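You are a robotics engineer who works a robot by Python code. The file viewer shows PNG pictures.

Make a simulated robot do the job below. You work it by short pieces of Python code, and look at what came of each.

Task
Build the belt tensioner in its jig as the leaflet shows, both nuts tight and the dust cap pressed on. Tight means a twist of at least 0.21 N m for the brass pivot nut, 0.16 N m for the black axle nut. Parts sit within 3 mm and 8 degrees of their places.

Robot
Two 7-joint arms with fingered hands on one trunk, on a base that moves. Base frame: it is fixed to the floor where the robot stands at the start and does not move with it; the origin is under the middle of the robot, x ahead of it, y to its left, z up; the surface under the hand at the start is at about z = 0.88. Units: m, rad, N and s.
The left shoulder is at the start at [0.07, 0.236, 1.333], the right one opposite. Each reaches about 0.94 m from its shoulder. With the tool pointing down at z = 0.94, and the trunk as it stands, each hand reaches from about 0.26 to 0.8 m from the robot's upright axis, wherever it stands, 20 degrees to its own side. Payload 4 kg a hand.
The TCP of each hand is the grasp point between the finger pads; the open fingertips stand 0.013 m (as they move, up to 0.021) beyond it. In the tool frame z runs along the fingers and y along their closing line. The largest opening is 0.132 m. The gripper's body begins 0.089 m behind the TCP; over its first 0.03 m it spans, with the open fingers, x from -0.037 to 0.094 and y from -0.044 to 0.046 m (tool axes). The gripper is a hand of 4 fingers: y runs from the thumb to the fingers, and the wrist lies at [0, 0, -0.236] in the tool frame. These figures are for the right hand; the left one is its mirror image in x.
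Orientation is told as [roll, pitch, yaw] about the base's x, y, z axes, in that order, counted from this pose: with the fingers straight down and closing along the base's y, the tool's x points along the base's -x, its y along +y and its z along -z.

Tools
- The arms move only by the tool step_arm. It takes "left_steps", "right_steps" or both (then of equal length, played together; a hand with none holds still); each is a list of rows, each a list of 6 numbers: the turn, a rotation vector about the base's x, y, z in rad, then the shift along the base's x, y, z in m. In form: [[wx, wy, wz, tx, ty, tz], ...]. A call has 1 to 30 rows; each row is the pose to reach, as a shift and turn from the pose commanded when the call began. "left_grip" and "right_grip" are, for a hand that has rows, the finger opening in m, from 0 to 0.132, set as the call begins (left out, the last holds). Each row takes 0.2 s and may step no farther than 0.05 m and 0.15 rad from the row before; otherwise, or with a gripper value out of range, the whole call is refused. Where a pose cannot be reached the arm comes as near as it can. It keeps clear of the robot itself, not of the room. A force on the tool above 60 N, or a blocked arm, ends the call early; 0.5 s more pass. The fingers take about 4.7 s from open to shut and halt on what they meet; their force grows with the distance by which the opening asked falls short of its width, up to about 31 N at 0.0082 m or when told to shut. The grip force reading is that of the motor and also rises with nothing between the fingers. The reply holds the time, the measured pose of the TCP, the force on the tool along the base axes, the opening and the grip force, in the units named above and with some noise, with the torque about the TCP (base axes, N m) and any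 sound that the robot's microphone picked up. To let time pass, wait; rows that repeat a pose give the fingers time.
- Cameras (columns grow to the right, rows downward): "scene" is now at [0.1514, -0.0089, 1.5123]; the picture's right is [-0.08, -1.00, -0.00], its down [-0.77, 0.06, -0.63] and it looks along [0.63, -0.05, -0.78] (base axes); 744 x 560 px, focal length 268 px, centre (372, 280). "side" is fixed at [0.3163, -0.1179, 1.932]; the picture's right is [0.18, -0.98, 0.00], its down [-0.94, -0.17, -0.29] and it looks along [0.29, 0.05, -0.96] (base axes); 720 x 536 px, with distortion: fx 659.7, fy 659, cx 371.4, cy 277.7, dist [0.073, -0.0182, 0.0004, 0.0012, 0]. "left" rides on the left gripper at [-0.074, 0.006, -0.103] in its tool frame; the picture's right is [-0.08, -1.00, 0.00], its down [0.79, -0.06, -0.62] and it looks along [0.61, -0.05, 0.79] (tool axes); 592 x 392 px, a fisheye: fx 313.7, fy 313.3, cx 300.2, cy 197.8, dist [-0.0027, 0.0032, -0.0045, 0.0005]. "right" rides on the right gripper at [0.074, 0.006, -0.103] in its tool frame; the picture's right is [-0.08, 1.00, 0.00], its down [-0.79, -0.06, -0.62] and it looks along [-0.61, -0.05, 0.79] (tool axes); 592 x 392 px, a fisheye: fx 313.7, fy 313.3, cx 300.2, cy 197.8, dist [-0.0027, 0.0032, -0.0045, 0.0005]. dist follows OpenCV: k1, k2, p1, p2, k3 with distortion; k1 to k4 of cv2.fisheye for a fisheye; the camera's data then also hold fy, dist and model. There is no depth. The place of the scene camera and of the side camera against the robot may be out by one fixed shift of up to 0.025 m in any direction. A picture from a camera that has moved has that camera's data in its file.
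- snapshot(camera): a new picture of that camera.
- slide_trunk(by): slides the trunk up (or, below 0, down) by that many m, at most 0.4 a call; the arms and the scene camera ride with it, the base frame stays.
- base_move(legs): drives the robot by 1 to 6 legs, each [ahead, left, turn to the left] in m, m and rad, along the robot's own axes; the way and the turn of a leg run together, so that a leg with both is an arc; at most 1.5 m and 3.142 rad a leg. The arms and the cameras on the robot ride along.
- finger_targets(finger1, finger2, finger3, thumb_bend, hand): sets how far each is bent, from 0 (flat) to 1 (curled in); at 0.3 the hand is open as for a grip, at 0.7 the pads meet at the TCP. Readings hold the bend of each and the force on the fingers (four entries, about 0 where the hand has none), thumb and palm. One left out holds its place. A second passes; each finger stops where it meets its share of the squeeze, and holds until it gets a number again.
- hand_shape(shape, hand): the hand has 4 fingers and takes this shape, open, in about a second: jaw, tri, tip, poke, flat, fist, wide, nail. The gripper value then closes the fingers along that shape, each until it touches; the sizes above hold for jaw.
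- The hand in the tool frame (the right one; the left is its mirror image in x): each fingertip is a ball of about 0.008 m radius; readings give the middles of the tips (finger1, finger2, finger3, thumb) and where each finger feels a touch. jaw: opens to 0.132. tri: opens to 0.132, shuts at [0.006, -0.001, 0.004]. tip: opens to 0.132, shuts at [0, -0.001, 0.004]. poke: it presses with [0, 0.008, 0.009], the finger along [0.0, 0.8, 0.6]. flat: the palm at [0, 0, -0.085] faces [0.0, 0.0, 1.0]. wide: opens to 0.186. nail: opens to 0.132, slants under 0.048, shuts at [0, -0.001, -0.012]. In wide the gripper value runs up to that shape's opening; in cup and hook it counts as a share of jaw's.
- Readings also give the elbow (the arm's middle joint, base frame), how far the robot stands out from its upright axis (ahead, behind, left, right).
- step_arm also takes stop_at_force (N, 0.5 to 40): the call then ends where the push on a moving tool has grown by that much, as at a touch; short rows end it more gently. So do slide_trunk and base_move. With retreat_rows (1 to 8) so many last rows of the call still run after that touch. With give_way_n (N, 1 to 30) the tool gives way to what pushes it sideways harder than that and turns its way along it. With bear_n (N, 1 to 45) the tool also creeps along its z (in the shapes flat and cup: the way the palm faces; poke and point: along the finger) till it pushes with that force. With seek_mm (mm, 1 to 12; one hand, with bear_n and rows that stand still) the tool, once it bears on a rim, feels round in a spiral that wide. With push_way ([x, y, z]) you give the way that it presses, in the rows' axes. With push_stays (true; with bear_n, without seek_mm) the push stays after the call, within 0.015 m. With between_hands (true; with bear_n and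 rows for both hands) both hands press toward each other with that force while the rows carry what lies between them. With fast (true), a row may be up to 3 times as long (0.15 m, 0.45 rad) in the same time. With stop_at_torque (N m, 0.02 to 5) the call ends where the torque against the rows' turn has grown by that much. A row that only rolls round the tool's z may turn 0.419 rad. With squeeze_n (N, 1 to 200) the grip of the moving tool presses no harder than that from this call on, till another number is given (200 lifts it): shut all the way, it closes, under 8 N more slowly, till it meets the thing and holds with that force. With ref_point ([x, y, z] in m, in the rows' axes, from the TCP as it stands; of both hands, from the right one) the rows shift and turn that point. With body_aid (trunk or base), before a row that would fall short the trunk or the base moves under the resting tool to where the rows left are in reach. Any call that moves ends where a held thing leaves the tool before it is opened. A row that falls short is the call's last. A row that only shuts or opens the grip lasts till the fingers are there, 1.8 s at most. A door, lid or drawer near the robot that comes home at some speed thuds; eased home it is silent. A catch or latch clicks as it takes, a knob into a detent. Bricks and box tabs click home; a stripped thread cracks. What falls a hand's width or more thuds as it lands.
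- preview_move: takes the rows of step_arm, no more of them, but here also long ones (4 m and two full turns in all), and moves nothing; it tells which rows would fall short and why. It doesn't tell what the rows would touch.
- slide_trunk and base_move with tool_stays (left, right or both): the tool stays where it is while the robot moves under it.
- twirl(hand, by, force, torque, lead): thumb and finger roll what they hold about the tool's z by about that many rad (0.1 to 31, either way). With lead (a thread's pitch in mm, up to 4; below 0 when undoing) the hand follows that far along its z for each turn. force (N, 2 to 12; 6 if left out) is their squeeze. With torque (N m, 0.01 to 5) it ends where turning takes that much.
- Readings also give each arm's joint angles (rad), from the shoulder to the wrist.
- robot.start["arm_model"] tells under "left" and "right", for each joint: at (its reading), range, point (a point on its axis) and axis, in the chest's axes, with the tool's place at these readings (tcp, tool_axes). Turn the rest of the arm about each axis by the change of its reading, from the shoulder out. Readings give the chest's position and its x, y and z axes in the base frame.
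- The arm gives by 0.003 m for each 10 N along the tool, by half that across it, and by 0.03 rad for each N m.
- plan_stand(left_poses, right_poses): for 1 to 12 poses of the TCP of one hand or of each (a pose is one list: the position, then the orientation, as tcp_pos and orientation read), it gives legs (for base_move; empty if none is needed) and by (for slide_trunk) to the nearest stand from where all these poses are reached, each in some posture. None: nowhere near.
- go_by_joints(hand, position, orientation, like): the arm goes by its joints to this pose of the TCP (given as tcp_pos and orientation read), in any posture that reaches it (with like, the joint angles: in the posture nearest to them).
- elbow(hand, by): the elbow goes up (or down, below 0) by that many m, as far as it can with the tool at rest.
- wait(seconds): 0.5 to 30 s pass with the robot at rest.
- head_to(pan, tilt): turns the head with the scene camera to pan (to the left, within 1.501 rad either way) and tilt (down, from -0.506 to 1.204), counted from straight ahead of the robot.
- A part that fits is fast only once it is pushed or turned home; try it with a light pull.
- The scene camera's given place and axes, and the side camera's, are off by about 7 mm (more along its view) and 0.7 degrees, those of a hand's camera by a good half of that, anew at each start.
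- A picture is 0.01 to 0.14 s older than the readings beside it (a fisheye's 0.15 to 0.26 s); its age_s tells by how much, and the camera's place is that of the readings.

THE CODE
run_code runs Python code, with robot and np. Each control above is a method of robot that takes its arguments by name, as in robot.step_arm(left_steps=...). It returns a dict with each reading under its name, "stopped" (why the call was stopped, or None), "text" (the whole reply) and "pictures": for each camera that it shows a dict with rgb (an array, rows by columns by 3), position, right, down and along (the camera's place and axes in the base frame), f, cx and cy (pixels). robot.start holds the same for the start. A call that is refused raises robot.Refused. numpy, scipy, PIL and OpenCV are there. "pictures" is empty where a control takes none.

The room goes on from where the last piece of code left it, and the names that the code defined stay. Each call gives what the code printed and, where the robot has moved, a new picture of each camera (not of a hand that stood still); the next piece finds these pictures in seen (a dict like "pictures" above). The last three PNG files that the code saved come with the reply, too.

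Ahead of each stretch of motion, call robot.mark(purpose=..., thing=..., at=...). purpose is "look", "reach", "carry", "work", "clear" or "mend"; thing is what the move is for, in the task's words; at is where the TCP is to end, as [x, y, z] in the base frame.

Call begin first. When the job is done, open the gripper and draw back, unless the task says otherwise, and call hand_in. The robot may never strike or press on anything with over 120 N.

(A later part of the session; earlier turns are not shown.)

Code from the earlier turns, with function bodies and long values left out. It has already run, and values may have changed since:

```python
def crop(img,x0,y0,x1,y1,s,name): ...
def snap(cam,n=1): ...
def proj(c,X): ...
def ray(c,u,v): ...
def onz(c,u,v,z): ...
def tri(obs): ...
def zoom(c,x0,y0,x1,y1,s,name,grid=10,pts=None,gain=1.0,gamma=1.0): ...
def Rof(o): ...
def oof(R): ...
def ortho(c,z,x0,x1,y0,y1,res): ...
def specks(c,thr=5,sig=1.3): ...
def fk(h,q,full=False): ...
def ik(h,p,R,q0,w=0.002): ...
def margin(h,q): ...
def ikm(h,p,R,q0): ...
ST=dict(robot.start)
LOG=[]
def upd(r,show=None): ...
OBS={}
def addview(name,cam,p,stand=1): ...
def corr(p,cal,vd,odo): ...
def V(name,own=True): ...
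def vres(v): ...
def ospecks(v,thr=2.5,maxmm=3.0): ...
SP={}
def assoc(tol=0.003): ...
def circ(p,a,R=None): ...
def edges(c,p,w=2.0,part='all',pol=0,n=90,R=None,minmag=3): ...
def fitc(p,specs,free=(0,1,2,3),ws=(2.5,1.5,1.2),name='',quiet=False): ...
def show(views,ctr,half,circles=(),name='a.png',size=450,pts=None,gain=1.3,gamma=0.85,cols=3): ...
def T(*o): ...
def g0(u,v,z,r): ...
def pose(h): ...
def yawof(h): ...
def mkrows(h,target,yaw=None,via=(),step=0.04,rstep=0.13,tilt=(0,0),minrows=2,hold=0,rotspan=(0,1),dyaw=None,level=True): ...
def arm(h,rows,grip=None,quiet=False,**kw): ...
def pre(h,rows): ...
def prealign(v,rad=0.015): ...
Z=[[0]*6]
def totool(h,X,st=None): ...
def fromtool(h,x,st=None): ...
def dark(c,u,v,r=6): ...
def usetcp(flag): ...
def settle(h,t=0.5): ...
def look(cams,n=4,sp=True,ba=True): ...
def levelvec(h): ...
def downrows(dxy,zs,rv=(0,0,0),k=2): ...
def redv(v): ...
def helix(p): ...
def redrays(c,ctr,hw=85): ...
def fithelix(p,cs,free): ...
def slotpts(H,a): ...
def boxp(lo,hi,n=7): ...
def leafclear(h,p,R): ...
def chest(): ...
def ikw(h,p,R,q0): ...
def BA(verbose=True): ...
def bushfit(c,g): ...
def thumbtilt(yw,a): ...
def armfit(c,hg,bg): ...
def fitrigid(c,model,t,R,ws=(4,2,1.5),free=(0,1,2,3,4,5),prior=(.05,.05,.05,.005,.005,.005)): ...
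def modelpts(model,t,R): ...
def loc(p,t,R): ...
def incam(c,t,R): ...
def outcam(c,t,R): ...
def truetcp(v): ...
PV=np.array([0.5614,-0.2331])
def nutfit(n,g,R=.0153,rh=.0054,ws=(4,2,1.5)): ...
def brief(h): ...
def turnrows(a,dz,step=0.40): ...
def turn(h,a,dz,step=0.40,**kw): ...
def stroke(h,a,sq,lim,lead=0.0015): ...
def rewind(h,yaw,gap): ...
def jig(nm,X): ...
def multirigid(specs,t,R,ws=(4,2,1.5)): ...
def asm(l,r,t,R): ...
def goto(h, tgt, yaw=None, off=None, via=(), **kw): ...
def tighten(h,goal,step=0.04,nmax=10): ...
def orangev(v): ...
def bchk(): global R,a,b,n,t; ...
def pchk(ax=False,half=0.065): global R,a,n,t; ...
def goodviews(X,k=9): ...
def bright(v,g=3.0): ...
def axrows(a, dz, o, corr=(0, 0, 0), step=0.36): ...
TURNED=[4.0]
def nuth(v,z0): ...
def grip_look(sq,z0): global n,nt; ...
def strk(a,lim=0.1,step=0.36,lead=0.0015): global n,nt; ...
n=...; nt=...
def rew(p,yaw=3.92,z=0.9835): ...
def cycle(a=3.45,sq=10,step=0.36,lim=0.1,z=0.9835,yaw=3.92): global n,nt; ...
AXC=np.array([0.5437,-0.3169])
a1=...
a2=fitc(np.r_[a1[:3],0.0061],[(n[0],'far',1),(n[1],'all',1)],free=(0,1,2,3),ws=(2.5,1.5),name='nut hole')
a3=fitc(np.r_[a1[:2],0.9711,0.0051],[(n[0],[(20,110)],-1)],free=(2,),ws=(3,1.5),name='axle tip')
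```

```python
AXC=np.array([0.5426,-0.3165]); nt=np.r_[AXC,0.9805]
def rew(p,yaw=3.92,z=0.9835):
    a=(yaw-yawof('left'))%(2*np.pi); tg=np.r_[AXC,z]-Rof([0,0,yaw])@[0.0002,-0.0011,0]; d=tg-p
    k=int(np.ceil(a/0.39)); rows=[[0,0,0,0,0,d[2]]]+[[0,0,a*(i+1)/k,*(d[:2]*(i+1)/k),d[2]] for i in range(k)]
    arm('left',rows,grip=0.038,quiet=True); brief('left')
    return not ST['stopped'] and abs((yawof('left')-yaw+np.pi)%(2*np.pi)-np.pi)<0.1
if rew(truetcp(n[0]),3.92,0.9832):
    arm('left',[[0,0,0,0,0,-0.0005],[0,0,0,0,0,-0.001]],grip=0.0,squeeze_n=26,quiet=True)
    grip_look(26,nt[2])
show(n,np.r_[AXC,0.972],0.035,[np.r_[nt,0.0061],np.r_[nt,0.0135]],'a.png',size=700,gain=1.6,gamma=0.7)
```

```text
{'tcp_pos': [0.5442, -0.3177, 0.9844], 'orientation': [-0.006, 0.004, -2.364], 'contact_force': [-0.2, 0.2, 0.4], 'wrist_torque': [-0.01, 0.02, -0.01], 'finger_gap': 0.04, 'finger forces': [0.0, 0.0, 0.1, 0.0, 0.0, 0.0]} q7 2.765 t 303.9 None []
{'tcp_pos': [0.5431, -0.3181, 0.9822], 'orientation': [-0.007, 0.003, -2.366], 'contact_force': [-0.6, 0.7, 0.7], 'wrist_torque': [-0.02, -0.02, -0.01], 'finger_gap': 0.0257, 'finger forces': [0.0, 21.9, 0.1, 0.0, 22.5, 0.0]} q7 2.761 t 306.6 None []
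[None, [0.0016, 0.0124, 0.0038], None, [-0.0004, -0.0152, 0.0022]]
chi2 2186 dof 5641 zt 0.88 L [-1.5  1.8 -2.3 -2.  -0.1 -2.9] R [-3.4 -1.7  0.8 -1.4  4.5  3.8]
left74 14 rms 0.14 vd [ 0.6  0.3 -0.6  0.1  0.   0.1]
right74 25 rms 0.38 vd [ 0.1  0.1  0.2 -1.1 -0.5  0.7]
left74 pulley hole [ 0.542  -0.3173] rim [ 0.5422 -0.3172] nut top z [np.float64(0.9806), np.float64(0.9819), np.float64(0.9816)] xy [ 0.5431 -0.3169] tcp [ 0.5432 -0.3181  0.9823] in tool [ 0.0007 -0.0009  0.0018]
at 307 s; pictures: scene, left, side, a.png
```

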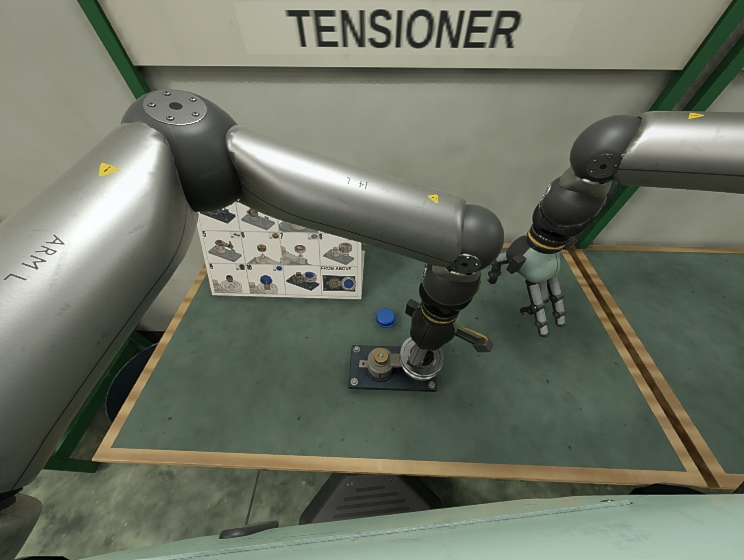

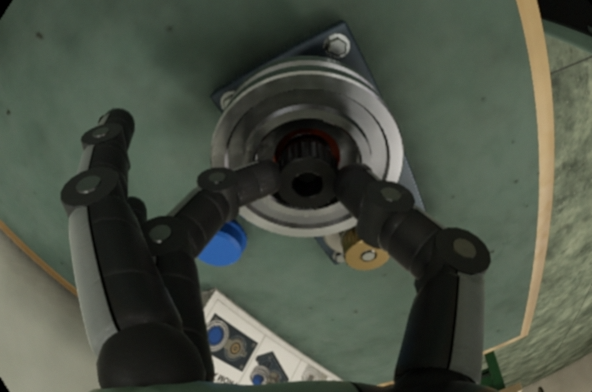

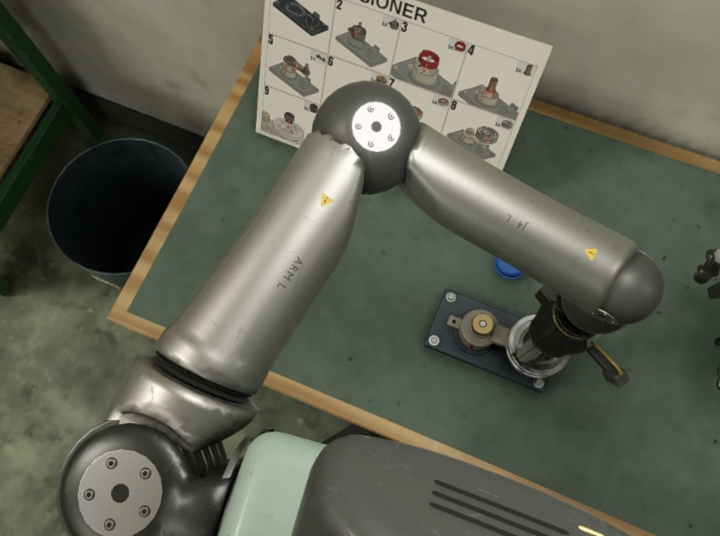

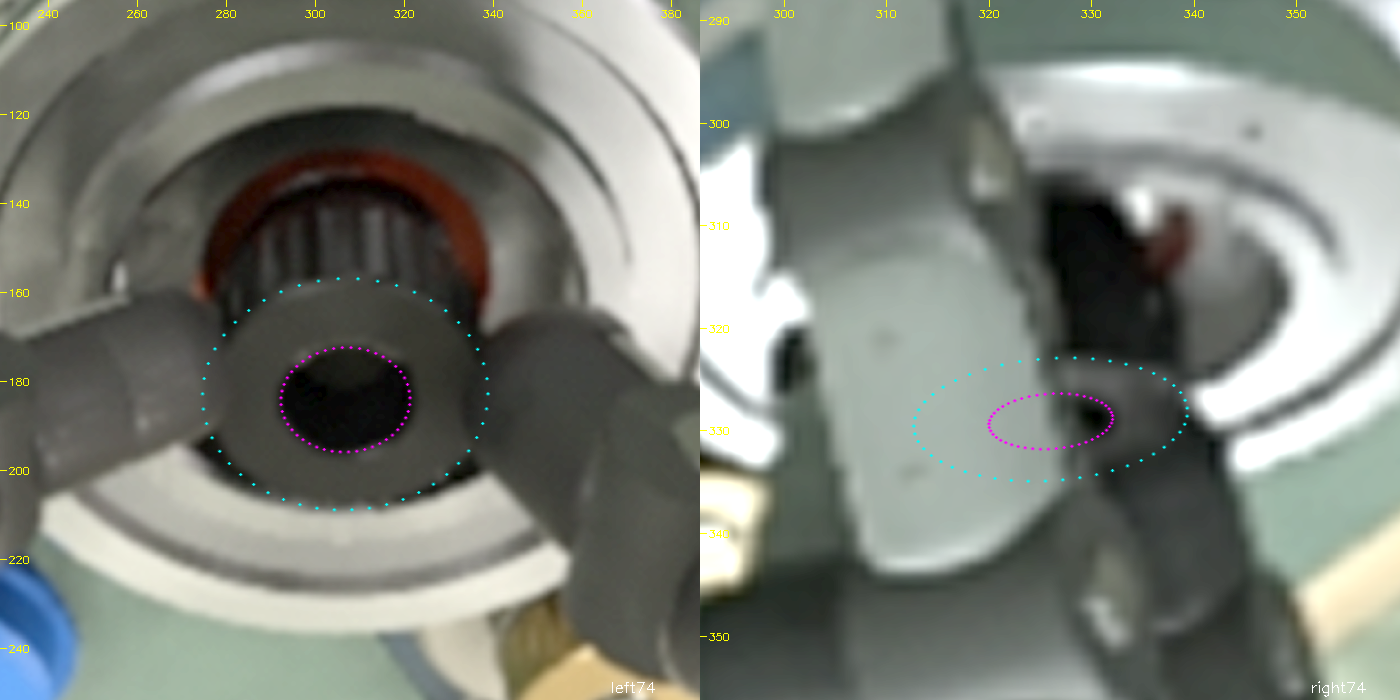

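```python
AXC=np.array([0.5430,-0.3169])
strk(4.0,0.09,0.18,lead=0.0017); TURNED.append(4.0); print(ST['left_touch'],ST['left_fingertips'])
n=look(['left','right']); nt=nuth(n[0],nt[2]-0.001)
show(n,np.r_[AXC,0.972],0.035,[np.r_[nt,0.0061],np.r_[nt,0.0135]],'a.png',size=700,gain=1.6,gamma=0.7)
```

```text
{'tcp_pos': [0.5442, -0.3156, 0.9819], 'orientation': [0.004, 0.006, -0.086], 'contact_force': [0.2, 0.2, -0.2], 'wrist_torque': [0.01, -0.02, 0.01], 'finger_gap': 0.0255, 'finger forces': [0.0, 22.3, 0.0, 0.1, 22.4, 0.0]} q7 -1.107 t 311.7 None []
[None, [-0.0004, 0.0137, 0.0046], None, [-0.0006, -0.015, 0.0027]] [[-0.0231, 0.0777, 0.0032], [-0.0003, 0.0177, 0.0046], [0.0228, 0.0781, 0.0033], [0.0002, -0.0215, 0.0023]]
chi2 2228 dof 5703 zt 0.88 L [-1.5  1.8 -2.3 -2.  -0.2 -2.9] R [-3.4 -1.7  0.8 -1.4  4.6  3.8]
left75 6 rms 1.21 vd [ 0.7 -0.3  0.9  1.4  0.3 -0.2]
right75 26 rms 0.13 vd [-0.1  0.2  0.2 -0.5 -0.1  0.9]
left75 pulley hole [ 0.545  -0.3163] rim [ 0.5449 -0.3164] nut top z [np.float64(0.9769), np.float64(0.9797), np.float64(0.9795)] xy [ 0.543  -0.3167] tcp [ 0.5456 -0.3153  0.9817] in tool [ 0.0025 -0.0015  0.0048]
at 312 s; pictures: scene, left, side, a.png
```

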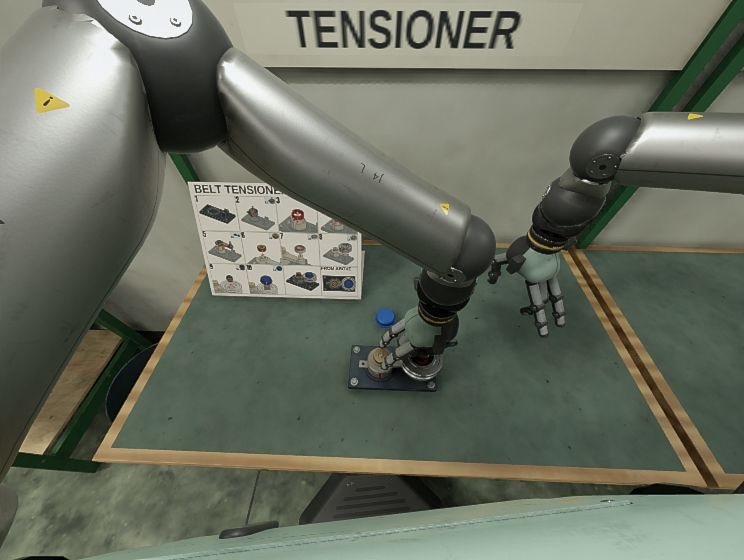

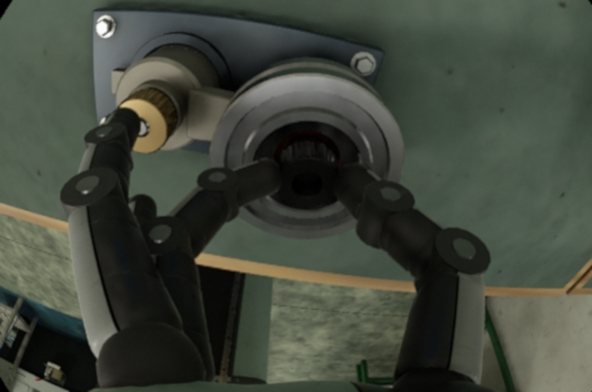

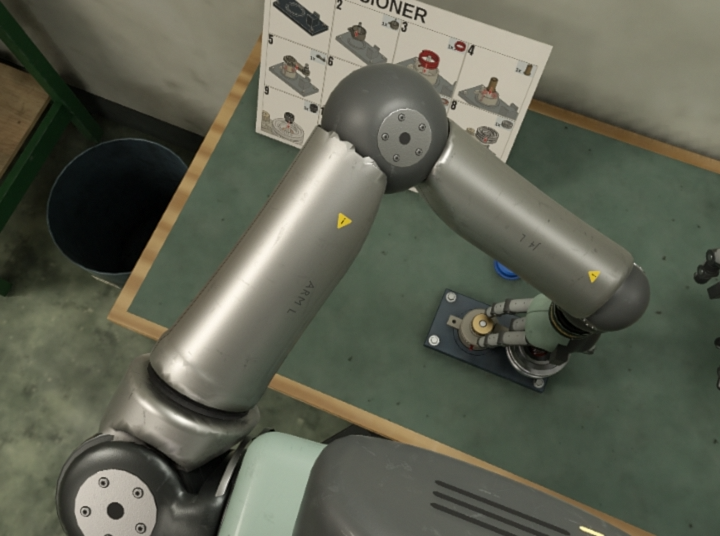

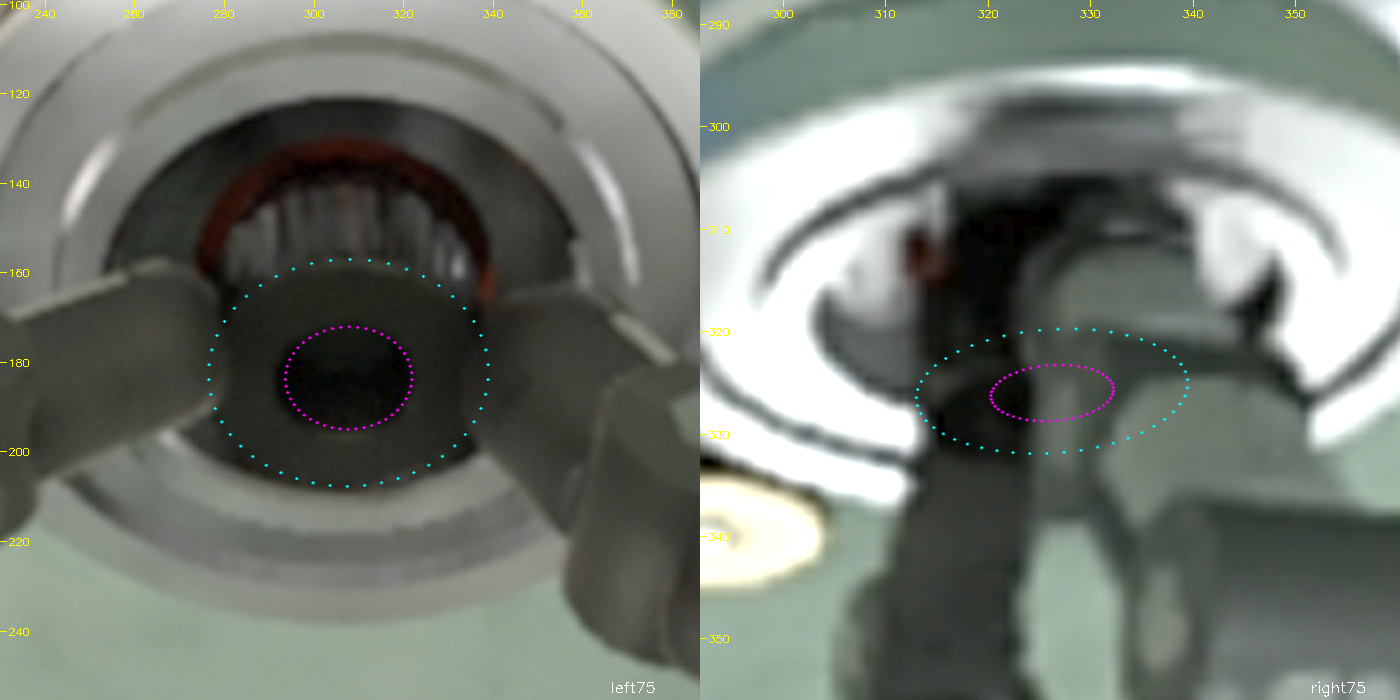

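```python
SP.pop('left75',None); OBS.pop('left75',None)
arm('left',Z*2,grip=0.036,quiet=True); brief('left')
def upd_axc(v):
    global AXC
    o=orangev(v)
    h1=fitc(np.r_[AXC,0.9600,0.0155],[(o,'near',-1)],free=(0,1),ws=(5,3,1.5),quiet=True)
    c=V(v)['position'][:2]-AXC; c/=np.linalg.norm(c)
    AXC=h1[:2]-0.0005*c; print('AXC',AXC)
n=look(['left','right']); upd_axc(n[0]); nt=nuth(n[0],0.9795)
if rew(truetcp(n[0]),3.92,0.9830):
    arm('left',[[0,0,0,0,0,-0.0005],[0,0,0,0,0,-0.0015]],grip=0.0,squeeze_n=28,quiet=True)
    grip_look(28,nt[2]); upd_axc(n[0])
show(n,np.r_[AXC,0.972],0.035,[np.r_[nt,0.0061],np.r_[nt,0.0135]],'a.png',size=700,gain=1.6,gamma=0.7)
```

```text
{'tcp_pos': [0.5441, -0.3165, 0.9813], 'orientation': [0.002, 0.004, -0.081], 'contact_force': [0.6, -0.9, 2.8], 'wrist_torque': [-0.07, -0.01, 0.02], 'finger_gap': 0.035, 'finger forces': [0.0, 0.0, 0.0, 0.0, 2.7, 0.0]} q7 -1.101 t 313.7 None []
Traceback (most recent call last):
  File "code118", line 9, in <module>
    n=look(['left','right']); upd_axc(n[0]); nt=nuth(n[0],0.9795)
  File "code21", line 14, in look
    assoc(0.003);BA()
                 ~~^^
  File "code42", line 4, in BA
    vs=[v for v in VIEWS if OBS[v]]; cams=list(CAL)
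                            ~~~^^^
KeyError: 'left75'
at 314 s; pictures: scene, left, side
```

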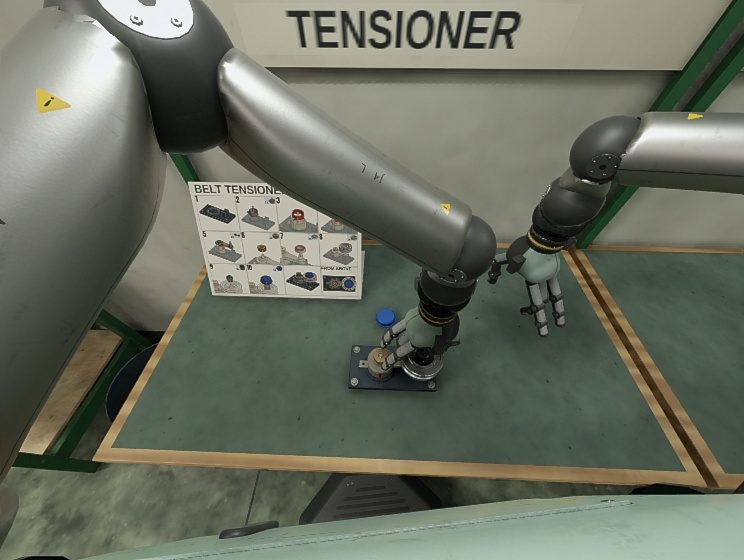

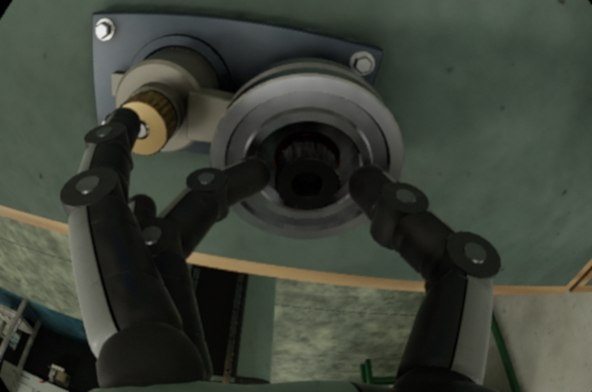

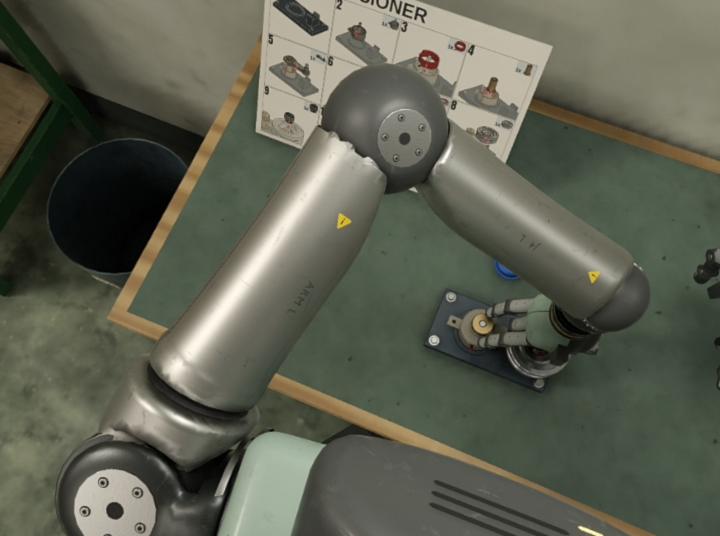

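```python
OBS['left75']={}
n=look(['left','right']); upd_axc(n[0]); nt=nuth(n[0],0.9795)
if np.abs(AXC-[0.5437,-0.3169]).max()<0.002 and rew(truetcp(n[0])-[0,0,0.0009],3.92,0.9830):
    arm('left',[[0,0,0,0,0,-0.0005],[0,0,0,0,0,-0.0015]],grip=0.0,squeeze_n=28,quiet=True)
    grip_look(28,nt[2]); upd_axc(n[0])
show(n,np.r_[AXC,0.972],0.035,[np.r_[nt,0.0061],np.r_[nt,0.0135]],'a.png',size=700,gain=1.6,gamma=0.7)
```

```text
chi2 2247 dof 5839 zt 0.88 L [-1.6  1.9 -2.4 -2.  -0.1 -2.9] R [-3.4 -1.6  0.7 -1.4  4.5  3.8]
left77 12 rms 0.19 vd [-0.3  1.6 -0.9 -0.1  0.8  0. ]
right77 25 rms 0.11 vd [ 0.   0.3  0.2 -1.  -0.5  0.6]
AXC [ 0.5422 -0.3165]
left77 pulley hole [ 0.5424 -0.3164] rim [ 0.5432 -0.3169] nut top z [np.float64(0.978), np.float64(0.9783), np.float64(0.9793)] xy [ 0.5422 -0.316 ] tcp [ 0.544  -0.3157  0.9813] in tool [ 0.0018 -0.0004  0.0033]
{'tcp_pos': [0.5431, -0.3182, 0.9836], 'orientation': [0.0, 0.007, -2.358], 'contact_force': [-0.3, 0.2, -0.6], 'wrist_torque': [0.0, -0.03, -0.03], 'finger_gap': 0.0391, 'finger forces': [0.0, 0.1, 0.1, 0.0, 0.0, 0.1]} q7 2.779 t 316.5 None []
{'tcp_pos': [0.5424, -0.3181, 0.9824], 'orientation': [-0.003, 0.006, -2.364], 'contact_force': [-1.9, 0.0, 2.2], 'wrist_torque': [-0.03, -0.01, 0.06], 'finger_gap': 0.0237, 'finger forces': [0.1, 18.0, 0.0, 0.1, 19.2, 0.0]} q7 2.773 t 319.1 None []
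[None, [0.0007, 0.014, 0.0035], None, [0.0015, -0.0138, 0.003]]
chi2 2291 dof 5921 zt 0.88 L [-1.6  1.9 -2.4 -2.  -0.2 -2.9] R [-3.4 -1.6  0.6 -1.4  4.5  3.8]
left78 16 rms 0.24 vd [-0.1 -0.2 -1.   0.1  0.1 -0.3]
right78 25 rms 0.33 vd [ 0.4  0.2  0.2 -0.9 -0.4  0.7]
left78 pulley hole [ 0.5424 -0.3174] rim [ 0.5427 -0.3174] nut top z [np.float64(0.98), np.float64(0.9808), np.float64(0.9805)] xy [ 0.5426 -0.3168] tcp [ 0.5425 -0.318   0.9821] in tool [ 0.0009 -0.0008  0.0021]
AXC [ 0.5427 -0.3171]
at 319 s; pictures: scene, left, side, a.png
```

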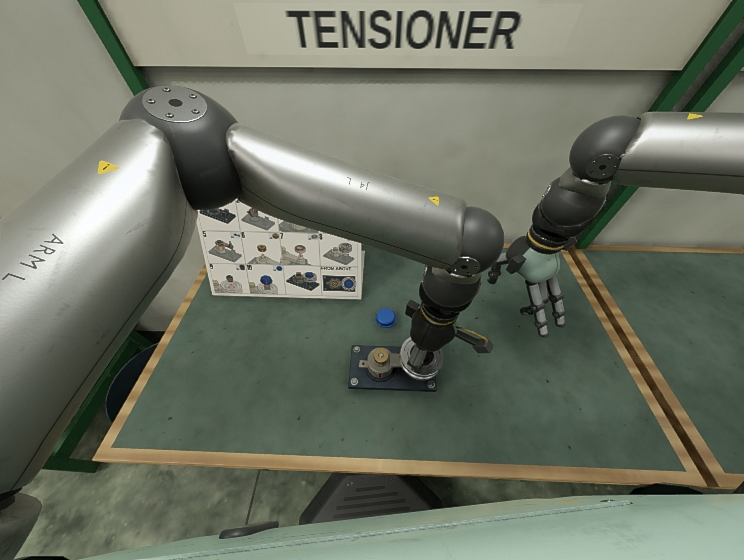

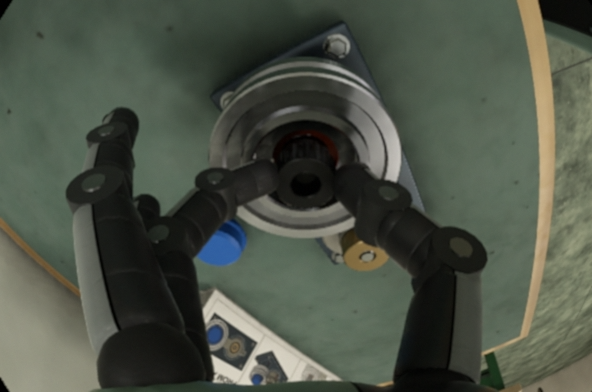

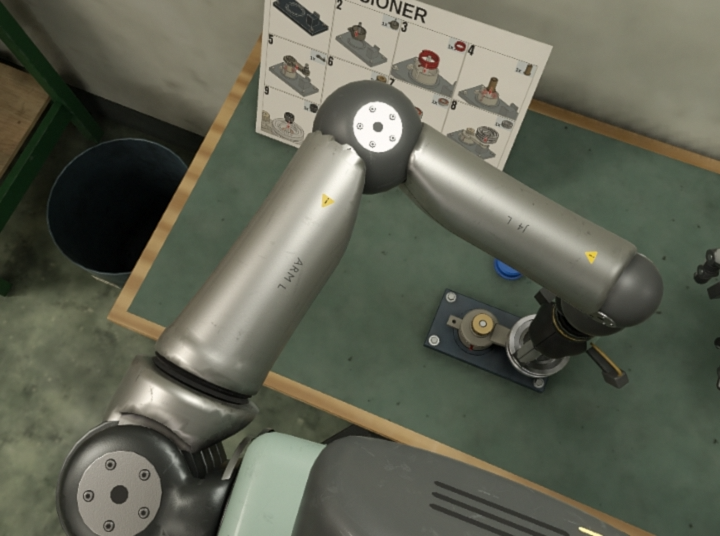

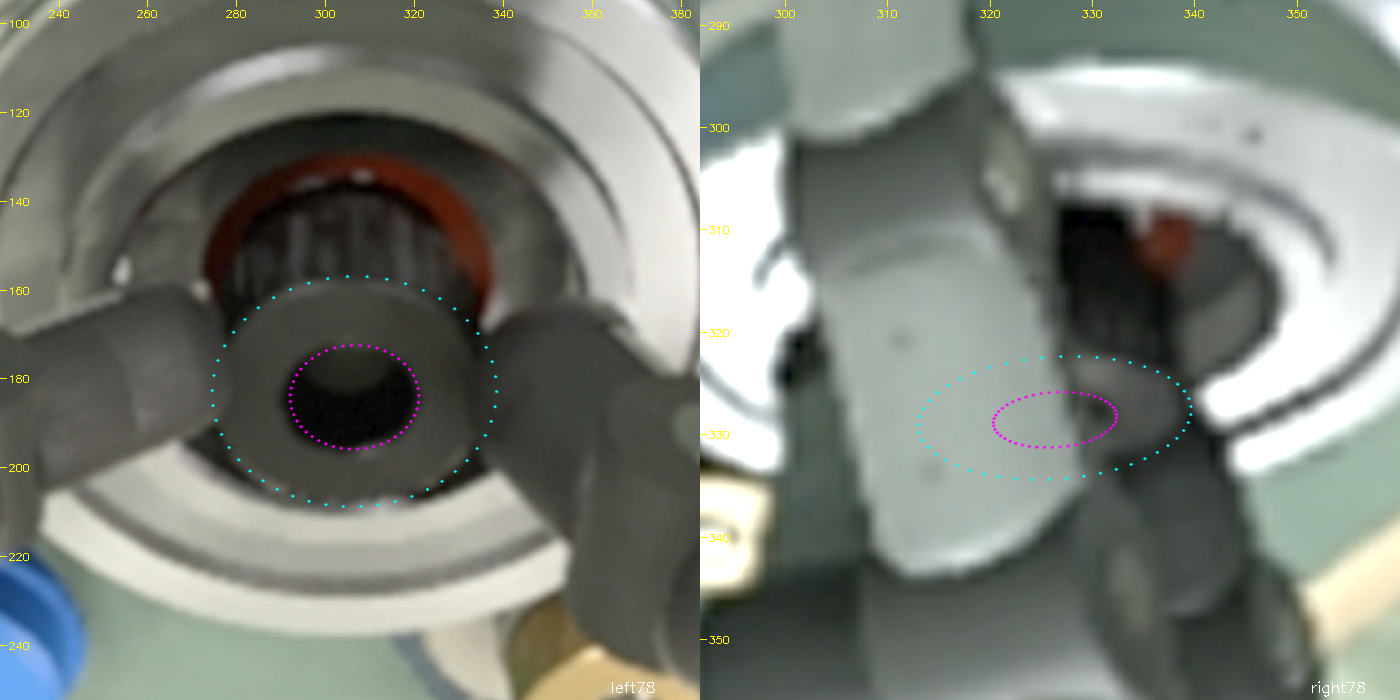

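```python
print(ST['text'].split('right_tcp')[0])
strk(3.45,0.09,0.1151,lead=0.0014); y_=yawof('left'); TURNED.append((3.92-y_)%(2*np.pi)); print(TURNED,ST['left_touch'],ST['left_fingertips'],ST['left_gripper_force'])
```

```text
time_s: 319.1
left_tcp_pos: [0.5424, -0.3181, 0.9824]
left_orientation: [-0.003, 0.006, -2.364]
left_contact_force: [-1.9, 0.0, 2.2]
left_mean force: [-1.82, -0.26, 0.86]
left_wrist_torque: [-0.03, -0.01, 0.06]
left_finger_gap: 0.0237
left_gripper_force: 27.7
left_shape: tip
left_bend: [0.26, 0.64, 0.27, 0.63]
left_finger forces: [0.1, 18.0, 0.0, 0.1, 19.2, 0.0]
left_fingertips: [[-0.0233, 0.0782, 0.0031], [-0.0003, 0.0183, 0.0043], [0.0239, 0.0764, 0.0043], [0.0, -0.0207, 0.0033]]
left_touch: [-, [0.0007, 0.014, 0.0035], -, [0.0015, -0.0138, 0.003]]
left_joint angles: [1.756, -0.201, -1.845, 1.71, -1.243, 0.134, 2.773]
left_elbow: [0.6004, -0.0558, 1.3854]

{'tcp_pos': [0.5438, -0.3154, 0.9806], 'orientation': [0.001, 0.003, 0.464], 'contact_force': [3.7, 1.1, -0.4], 'wrist_torque': [0.05, -0.02, 0.03], 'finger_gap': 0.0237, 'finger forces': [0.1, 25.7, 0.0, 0.0, 26.3, 0.0]} q7 -0.56 t 325.6 None []
[4.0, 3.45, 3.45, 3.45, 2.95, 4.0, 3.456] [None, [0.0009, 0.0144, 0.0032], None, [0.0005, -0.014, 0.0031]] [[-0.0227, 0.0783, 0.0038], [-0.0003, 0.0183, 0.0043], [0.0239, 0.0764, 0.0043], [0.0, -0.0207, 0.0033]] 27.5
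at 326 s; pictures: scene, left, side
```

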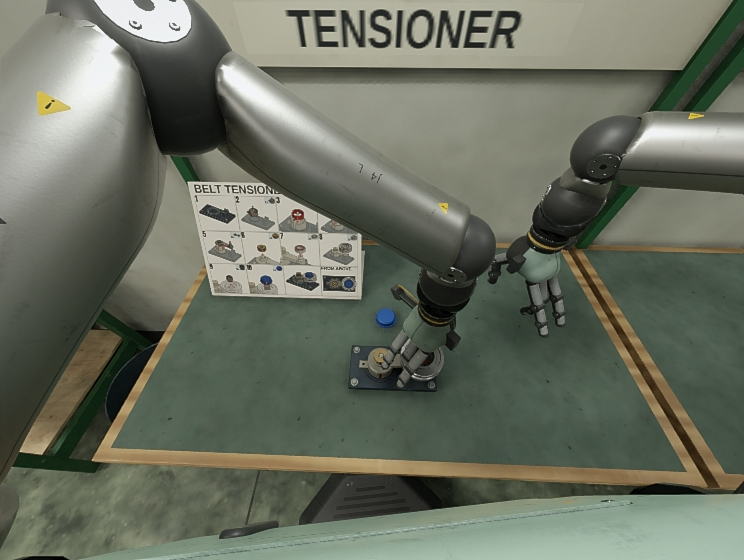

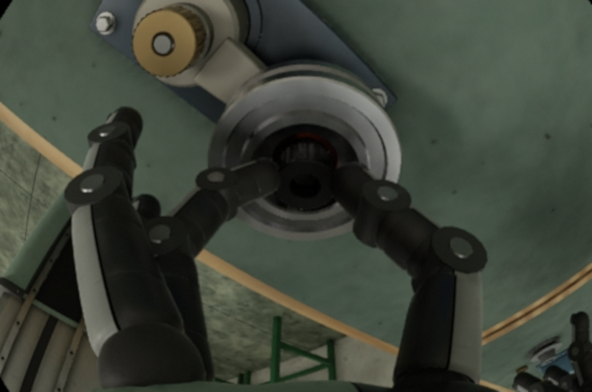

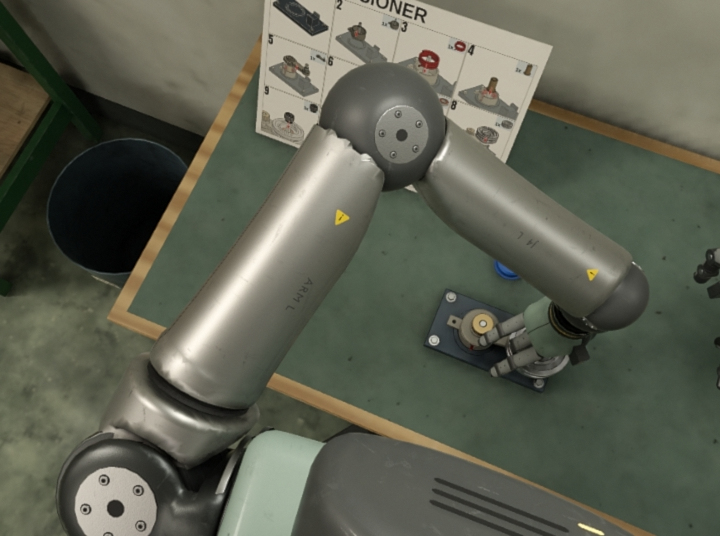

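```python
o=pose('left')[1]@[0.0004,-0.0011,0]; y0=yawof('left')
arm('left',axrows(-1.7,-0.0004,o,corr=(0.0009,0.0001,0),step=0.107),stop_at_torque=0.09,quiet=True); brief('left')
TURNED.append(y0-yawof('left')); print(sum(TURNED),ST['left_touch'],ST['left_fingertips'],ST['left_gripper_force'])
```

```text
{'tcp_pos': [0.547, -0.3157, 0.9801], 'orientation': [0.0, 0.005, -0.018], 'contact_force': [0.6, -0.4, 0.2], 'wrist_torque': [0.04, -0.01, 0.0], 'finger_gap': 0.0237, 'finger forces': [0.0, 25.4, 0.1, 0.0, 25.7, 0.0]} q7 -1.04 t 327.3 stopped in row 6 (left hand): the torque grew by the amount asked; the commanded pose is now the measured one []
25.238 [None, [0.0009, 0.0141, 0.0044], None, [0.0012, -0.0137, 0.0037]] [[-0.0227, 0.0783, 0.0038], [-0.0003, 0.0183, 0.0043], [0.0239, 0.0764, 0.0043], [0.0, -0.0207, 0.0033]] 27.8
at 327 s; pictures: scene, left, side
```

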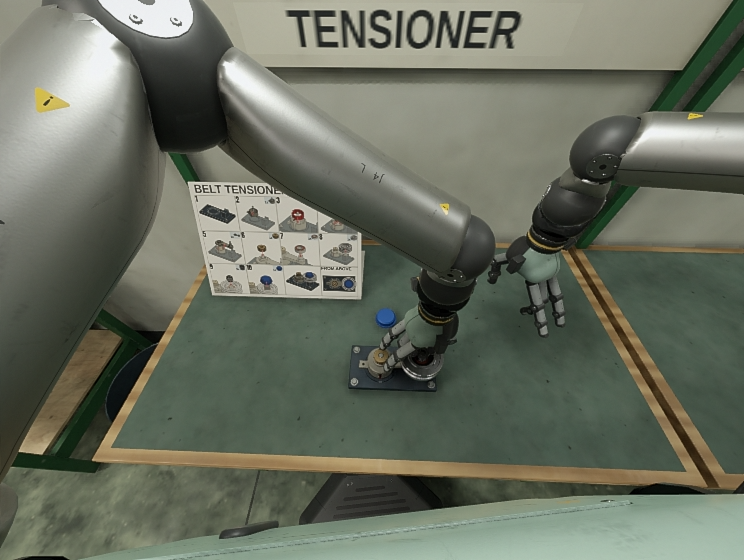

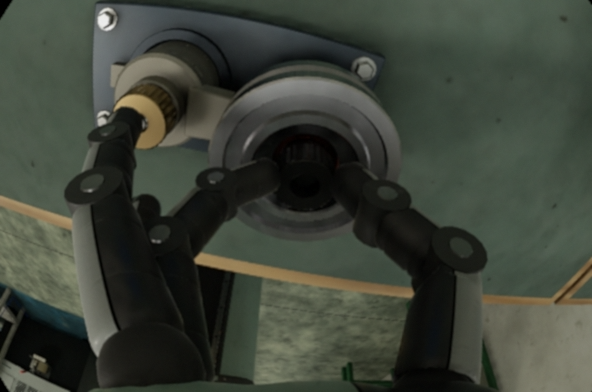

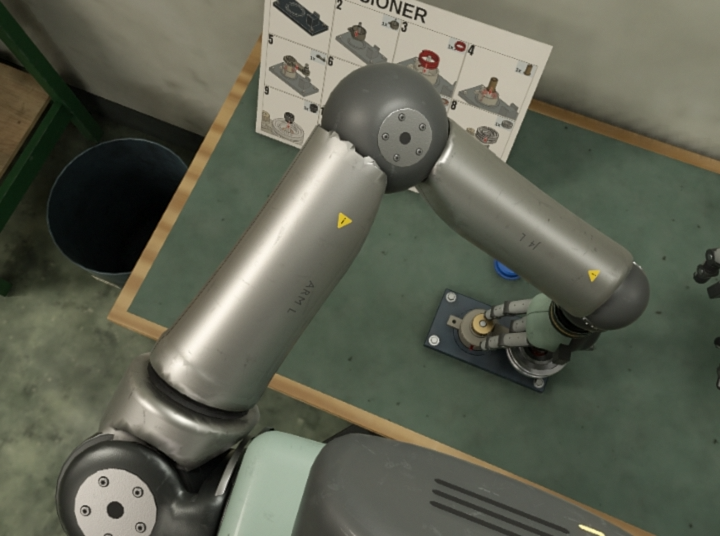

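```python
n=look(['left','right']); upd_axc(n[0]); nt=nuth(n[0],0.978)
bnut=fitc(np.r_[PV,0.9554,0.0152],[(n[0],[(-100,30),(180,260)],-1),(n[1],'far',-1)],free=(0,1,2),ws=(4,2,1.5),name='brass nut')
p1=fitc(np.r_[AXC,0.968,0.0446],[(n[0],'near',-1),(n[1],'far',-1)],free=(0,1,2),ws=(4,2,1.5),name='pulley')
show(n,np.r_[AXC+[0,0.03],0.962],0.075,[np.r_[nt,0.0135],bnut,p1],'a.png',size=700,gain=1.6,gamma=0.7)
```

```text
chi2 2334 dof 5995 zt 0.88 L [-1.6  1.8 -2.4 -2.  -0.1 -2.8] R [-3.4 -1.7  0.6 -1.4  4.5  3.8]
left79 13 rms 0.15 vd [ 1.3  0.3 -1.9 -1.6 -0.6  0.7]
right79 24 rms 0.09 vd [ 0.8 -1.5  0.3 -1.5 -1.   0.6]
AXC [ 0.5422 -0.3158]
left79 pulley hole [ 0.5427 -0.3158] rim [ 0.5435 -0.3165] nut top z [np.float64(0.977), np.float64(0.9776), np.float64(0.9786)] xy [ 0.5423 -0.3168] tcp [ 0.5454 -0.3163  0.9808] in tool [ 0.0031 -0.0005  0.0038]
brass nut [ 0.5611 -0.2332  0.9556  0.0152] n [53, 45] med 0.1 inl 0.84
pulley [ 0.5434 -0.3165  0.9679  0.0446] n [39, 36] med 0.21 inl 0.85
at 327 s; pictures: a.png
```

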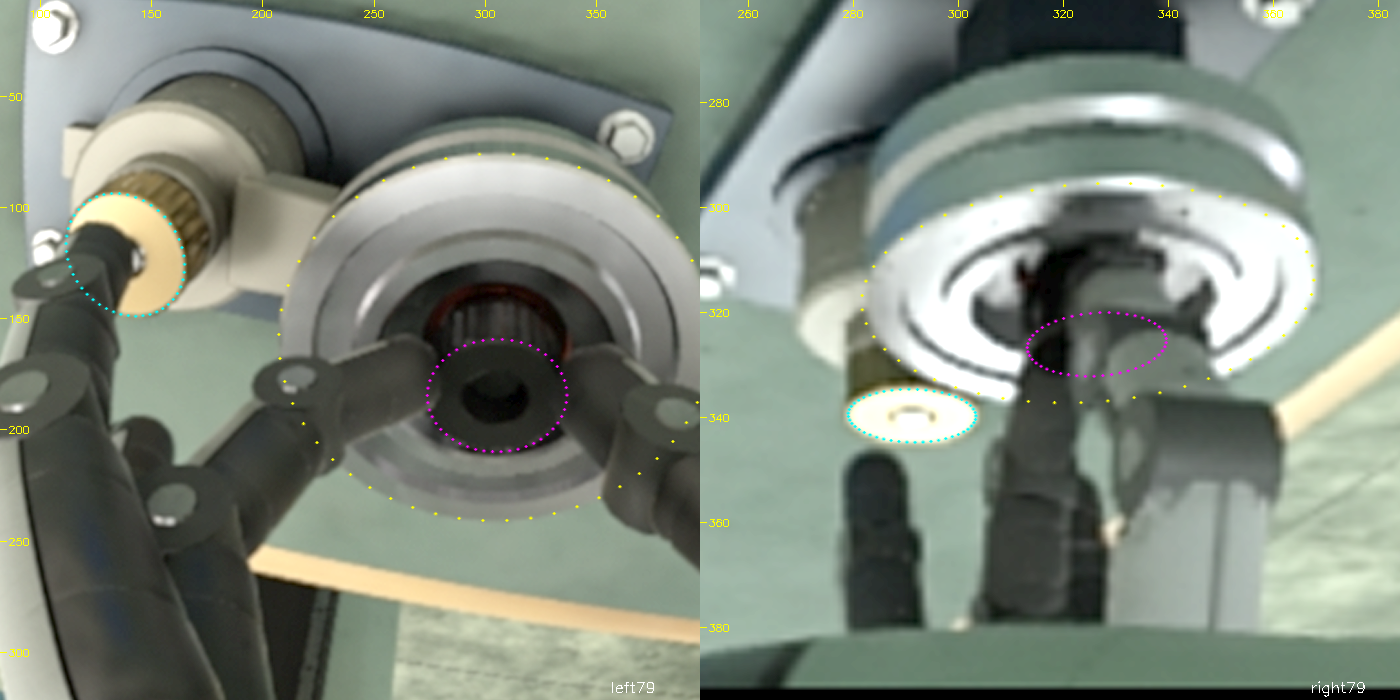

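```python
o=pose('left')[1]@[0.0012,-0.0008,0]; y0=yawof('left')
arm('left',axrows(-0.9,-0.0002,o,step=0.06),stop_at_torque=0.12,quiet=True); brief('left')
TURNED.append(y0-yawof('left')); print(sum(TURNED),ST['left_touch'],ST['left_fingertips'],ST['left_gripper_force'])
```

```text
{'tcp_pos': [0.5465, -0.316, 0.9805], 'orientation': [0.0, 0.007, -0.119], 'contact_force': [1.5, -0.2, -0.5], 'wrist_torque': [0.05, 0.0, 0.11], 'finger_gap': 0.0233, 'finger forces': [0.0, 19.4, 0.0, 0.0, 20.3, 0.0]} q7 -1.141 t 328.4 stopped in row 4 (left hand): the torque grew by the amount asked; the commanded pose is now the measured one []
25.339000000000002 [None, [0.0002, 0.0139, 0.0055], None, [0.001, -0.0144, 0.0031]] [[-0.023, 0.0764, 0.0041], [-0.0002, 0.0178, 0.0048], [0.0239, 0.0764, 0.0043], [0.0, -0.0207, 0.0033]] 22.0
at 328 s; pictures: scene, left, side
```

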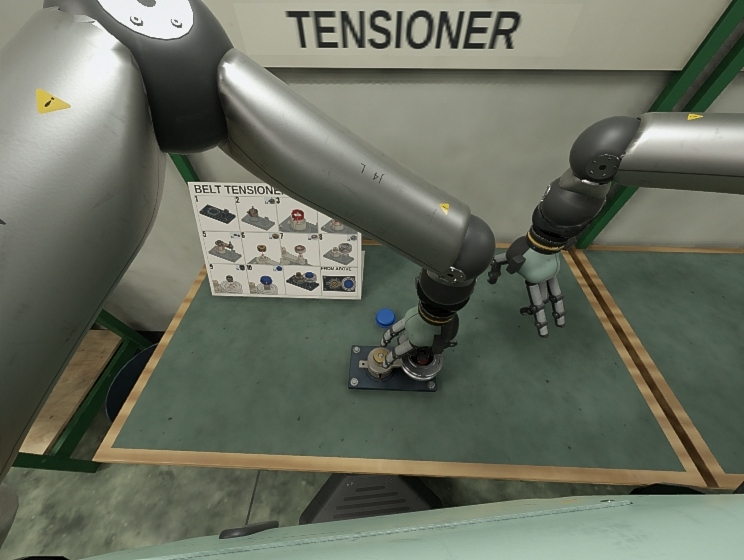

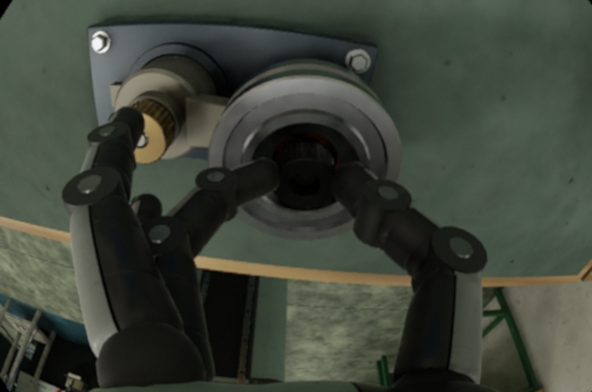

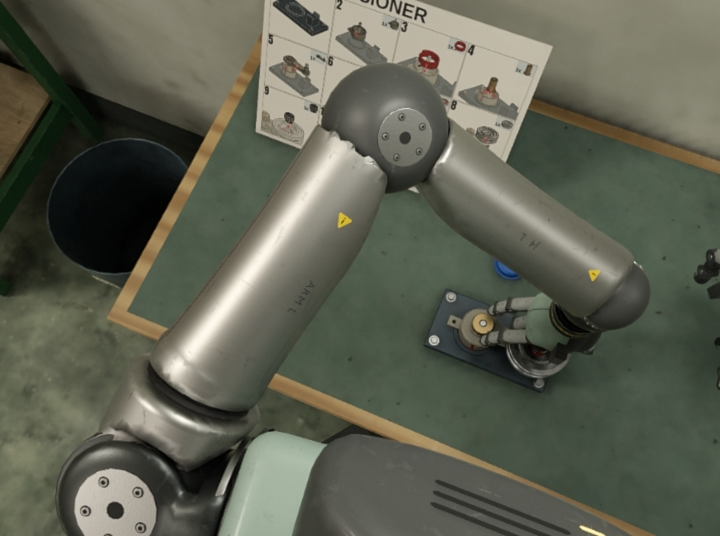

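```python
hist=[(yawof('left'),ST['left_wrist_torque'][2])]
for i in range(7):
    now=ST['left_wrist_torque'][2]
    arm('left',[[0,0,-0.02,0,0,0],[0,0,-0.04,0,0,0]],stop_at_torque=0.16,quiet=True); brief('left'); print('   ',ST['left_touch'],ST['left_gripper_force'])
    hist.append((yawof('left'),ST['left_wrist_torque'][2]))
    if ST['stopped'] or (hist[-1][1]+hist[-2][1])/2>=0.225 or np.linalg.norm(ST['left_contact_force'])>6 or ST['left_finger_gap']<0.0215: break
print(hist)
```

```text
{'tcp_pos': [0.5437, -0.317, 0.9813], 'orientation': [0.004, 0.001, -0.16], 'contact_force': [0.2, -2.4, 0.3], 'wrist_torque': [0.08, 0.0, 0.21], 'finger_gap': 0.0233, 'finger forces': [0.0, 24.6, 0.1, 0.1, 27.1, 0.0]} q7 -1.175 t 329.8 None []
    [None, [0.0008, 0.0139, 0.0048], None, [-0.0003, -0.0142, 0.0029]] 28.1
{'tcp_pos': [0.5436, -0.3169, 0.9813], 'orientation': [0.0, 0.006, -0.193], 'contact_force': [1.5, -1.1, 0.1], 'wrist_torque': [0.06, -0.02, 0.2], 'finger_gap': 0.0233, 'finger forces': [0.1, 25.1, 0.1, 0.1, 26.0, 0.0]} q7 -1.208 t 330.4 None []
    [None, [0.0004, 0.0142, 0.0038], None, [-0.0003, -0.0149, 0.0025]] 28.1
{'tcp_pos': [0.5437, -0.3169, 0.9811], 'orientation': [-0.002, 0.01, -0.238], 'contact_force': [1.6, -2.3, 0.5], 'wrist_torque': [0.03, -0.01, 0.24], 'finger_gap': 0.0233, 'finger forces': [0.1, 24.6, 0.0, 0.0, 27.1, 0.0]} q7 -1.251 t 331.2 None []
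    [None, [0.0001, 0.0145, 0.0043], None, [-0.0008, -0.0145, 0.0029]] 28.0
{'tcp_pos': [0.5438, -0.317, 0.981], 'orientation': [0.003, 0.004, -0.273], 'contact_force': [0.4, -2.1, -0.8], 'wrist_torque': [0.03, 0.01, 0.23], 'finger_gap': 0.0233, 'finger forces': [0.0, 24.9, 0.1, 0.0, 27.4, 0.0]} q7 -1.311 t 331.9 None []
    [None, [0.0003, 0.0142, 0.0039], None, [0.0006, -0.0147, 0.0036]] 28.0
[(-0.119, 0.11), (-0.16, 0.21), (-0.193, 0.2), (-0.238, 0.24), (-0.273, 0.23)]
at 332 s; pictures: scene, left, side
```

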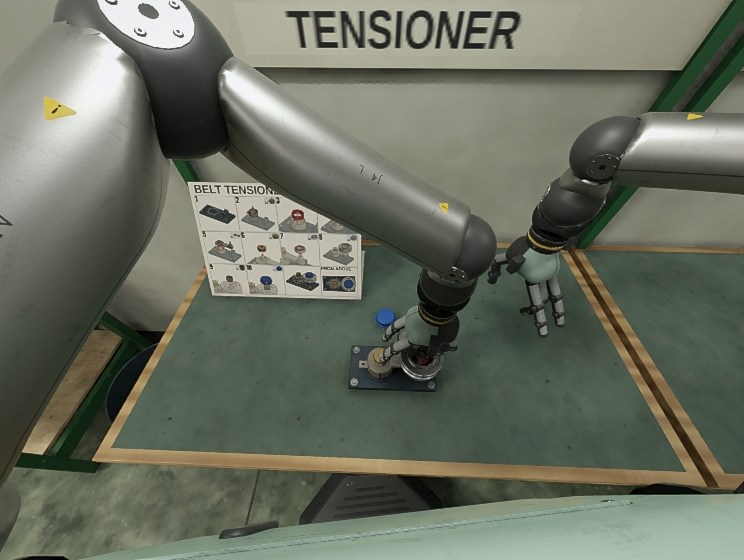

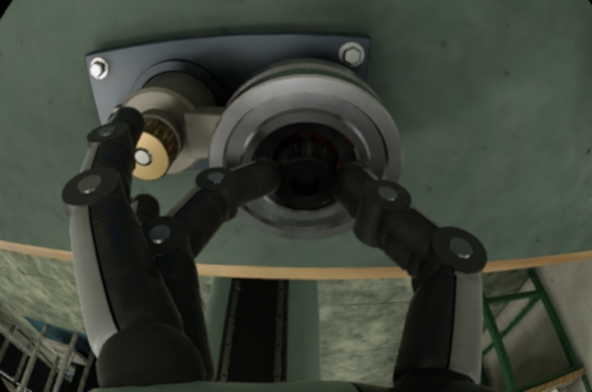

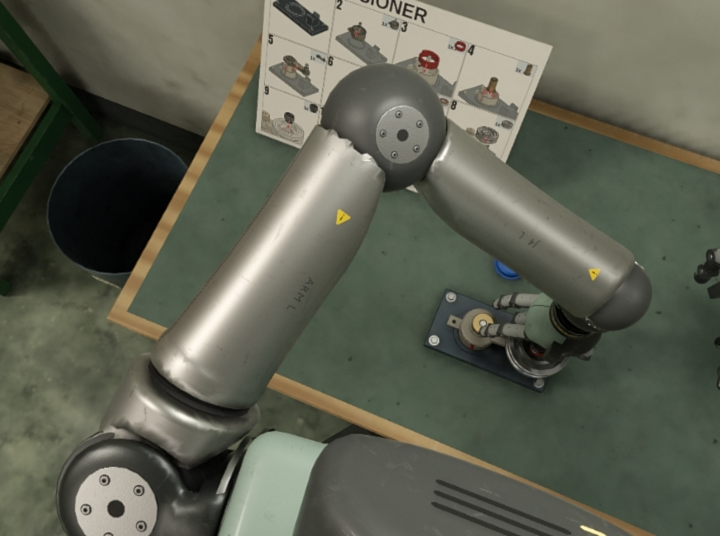

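```python
tq=[]
for i in range(2):
    upd(robot.wait(seconds=0.5)); tq.append(ST['left_wrist_torque'][2]); print(ST['left_wrist_torque'],ST['left_mean force'],ST['left_touch'])
cap=np.array([0.684,-0.273,0.899,0.023])
g=goodviews(cap[:3],24); print(g)
show(['left57','left52','left59','left63','left66','right79','left50','side48'],np.r_[cap[:2],0.89],0.04,[cap,np.r_[cap[:2],0.88,0.024]],'a.png',size=350,cols=4)
```

```text
[-0.01, 0.0, 0.25] [0.0, -2.58, 0.16] [None, [0.0, 0.0144, 0.0041], None, [0.0, -0.0142, 0.0033]]
[0.02, 0.01, 0.28] [-0.39, -2.84, -0.01] [None, [-0.0002, 0.0138, 0.0045], None, [-0.0008, -0.0139, 0.0033]]
[(0.176, 'left5', 42), (0.179, 'right16', 34), (0.179, 'right17', 34), (0.179, 'right18', 34), (0.181, 'right20', 42), (0.182, 'right21', 41), (0.187, 'left42', 48), (0.187, 'right24', 44), (0.19, 'left4', 46), (0.191, 'left43', 45), (0.194, 'left37', 54), (0.198, 'left41', 46), (0.202, 'right15', 41), (0.205, 'left36', 52), (0.206, 'left52', 50), (0.206, 'left57', 50), (0.206, 'left58', 50), (0.208, 'right30', 41), (0.216, 'left51', 52), (0.216, 'right29', 44), (0.218, 'right27', 44), (0.222, 'left47', 43), (0.222, 'left56', 53), (0.223, 'right26', 45)]
at 333 s; pictures: scene, side, a.png
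```

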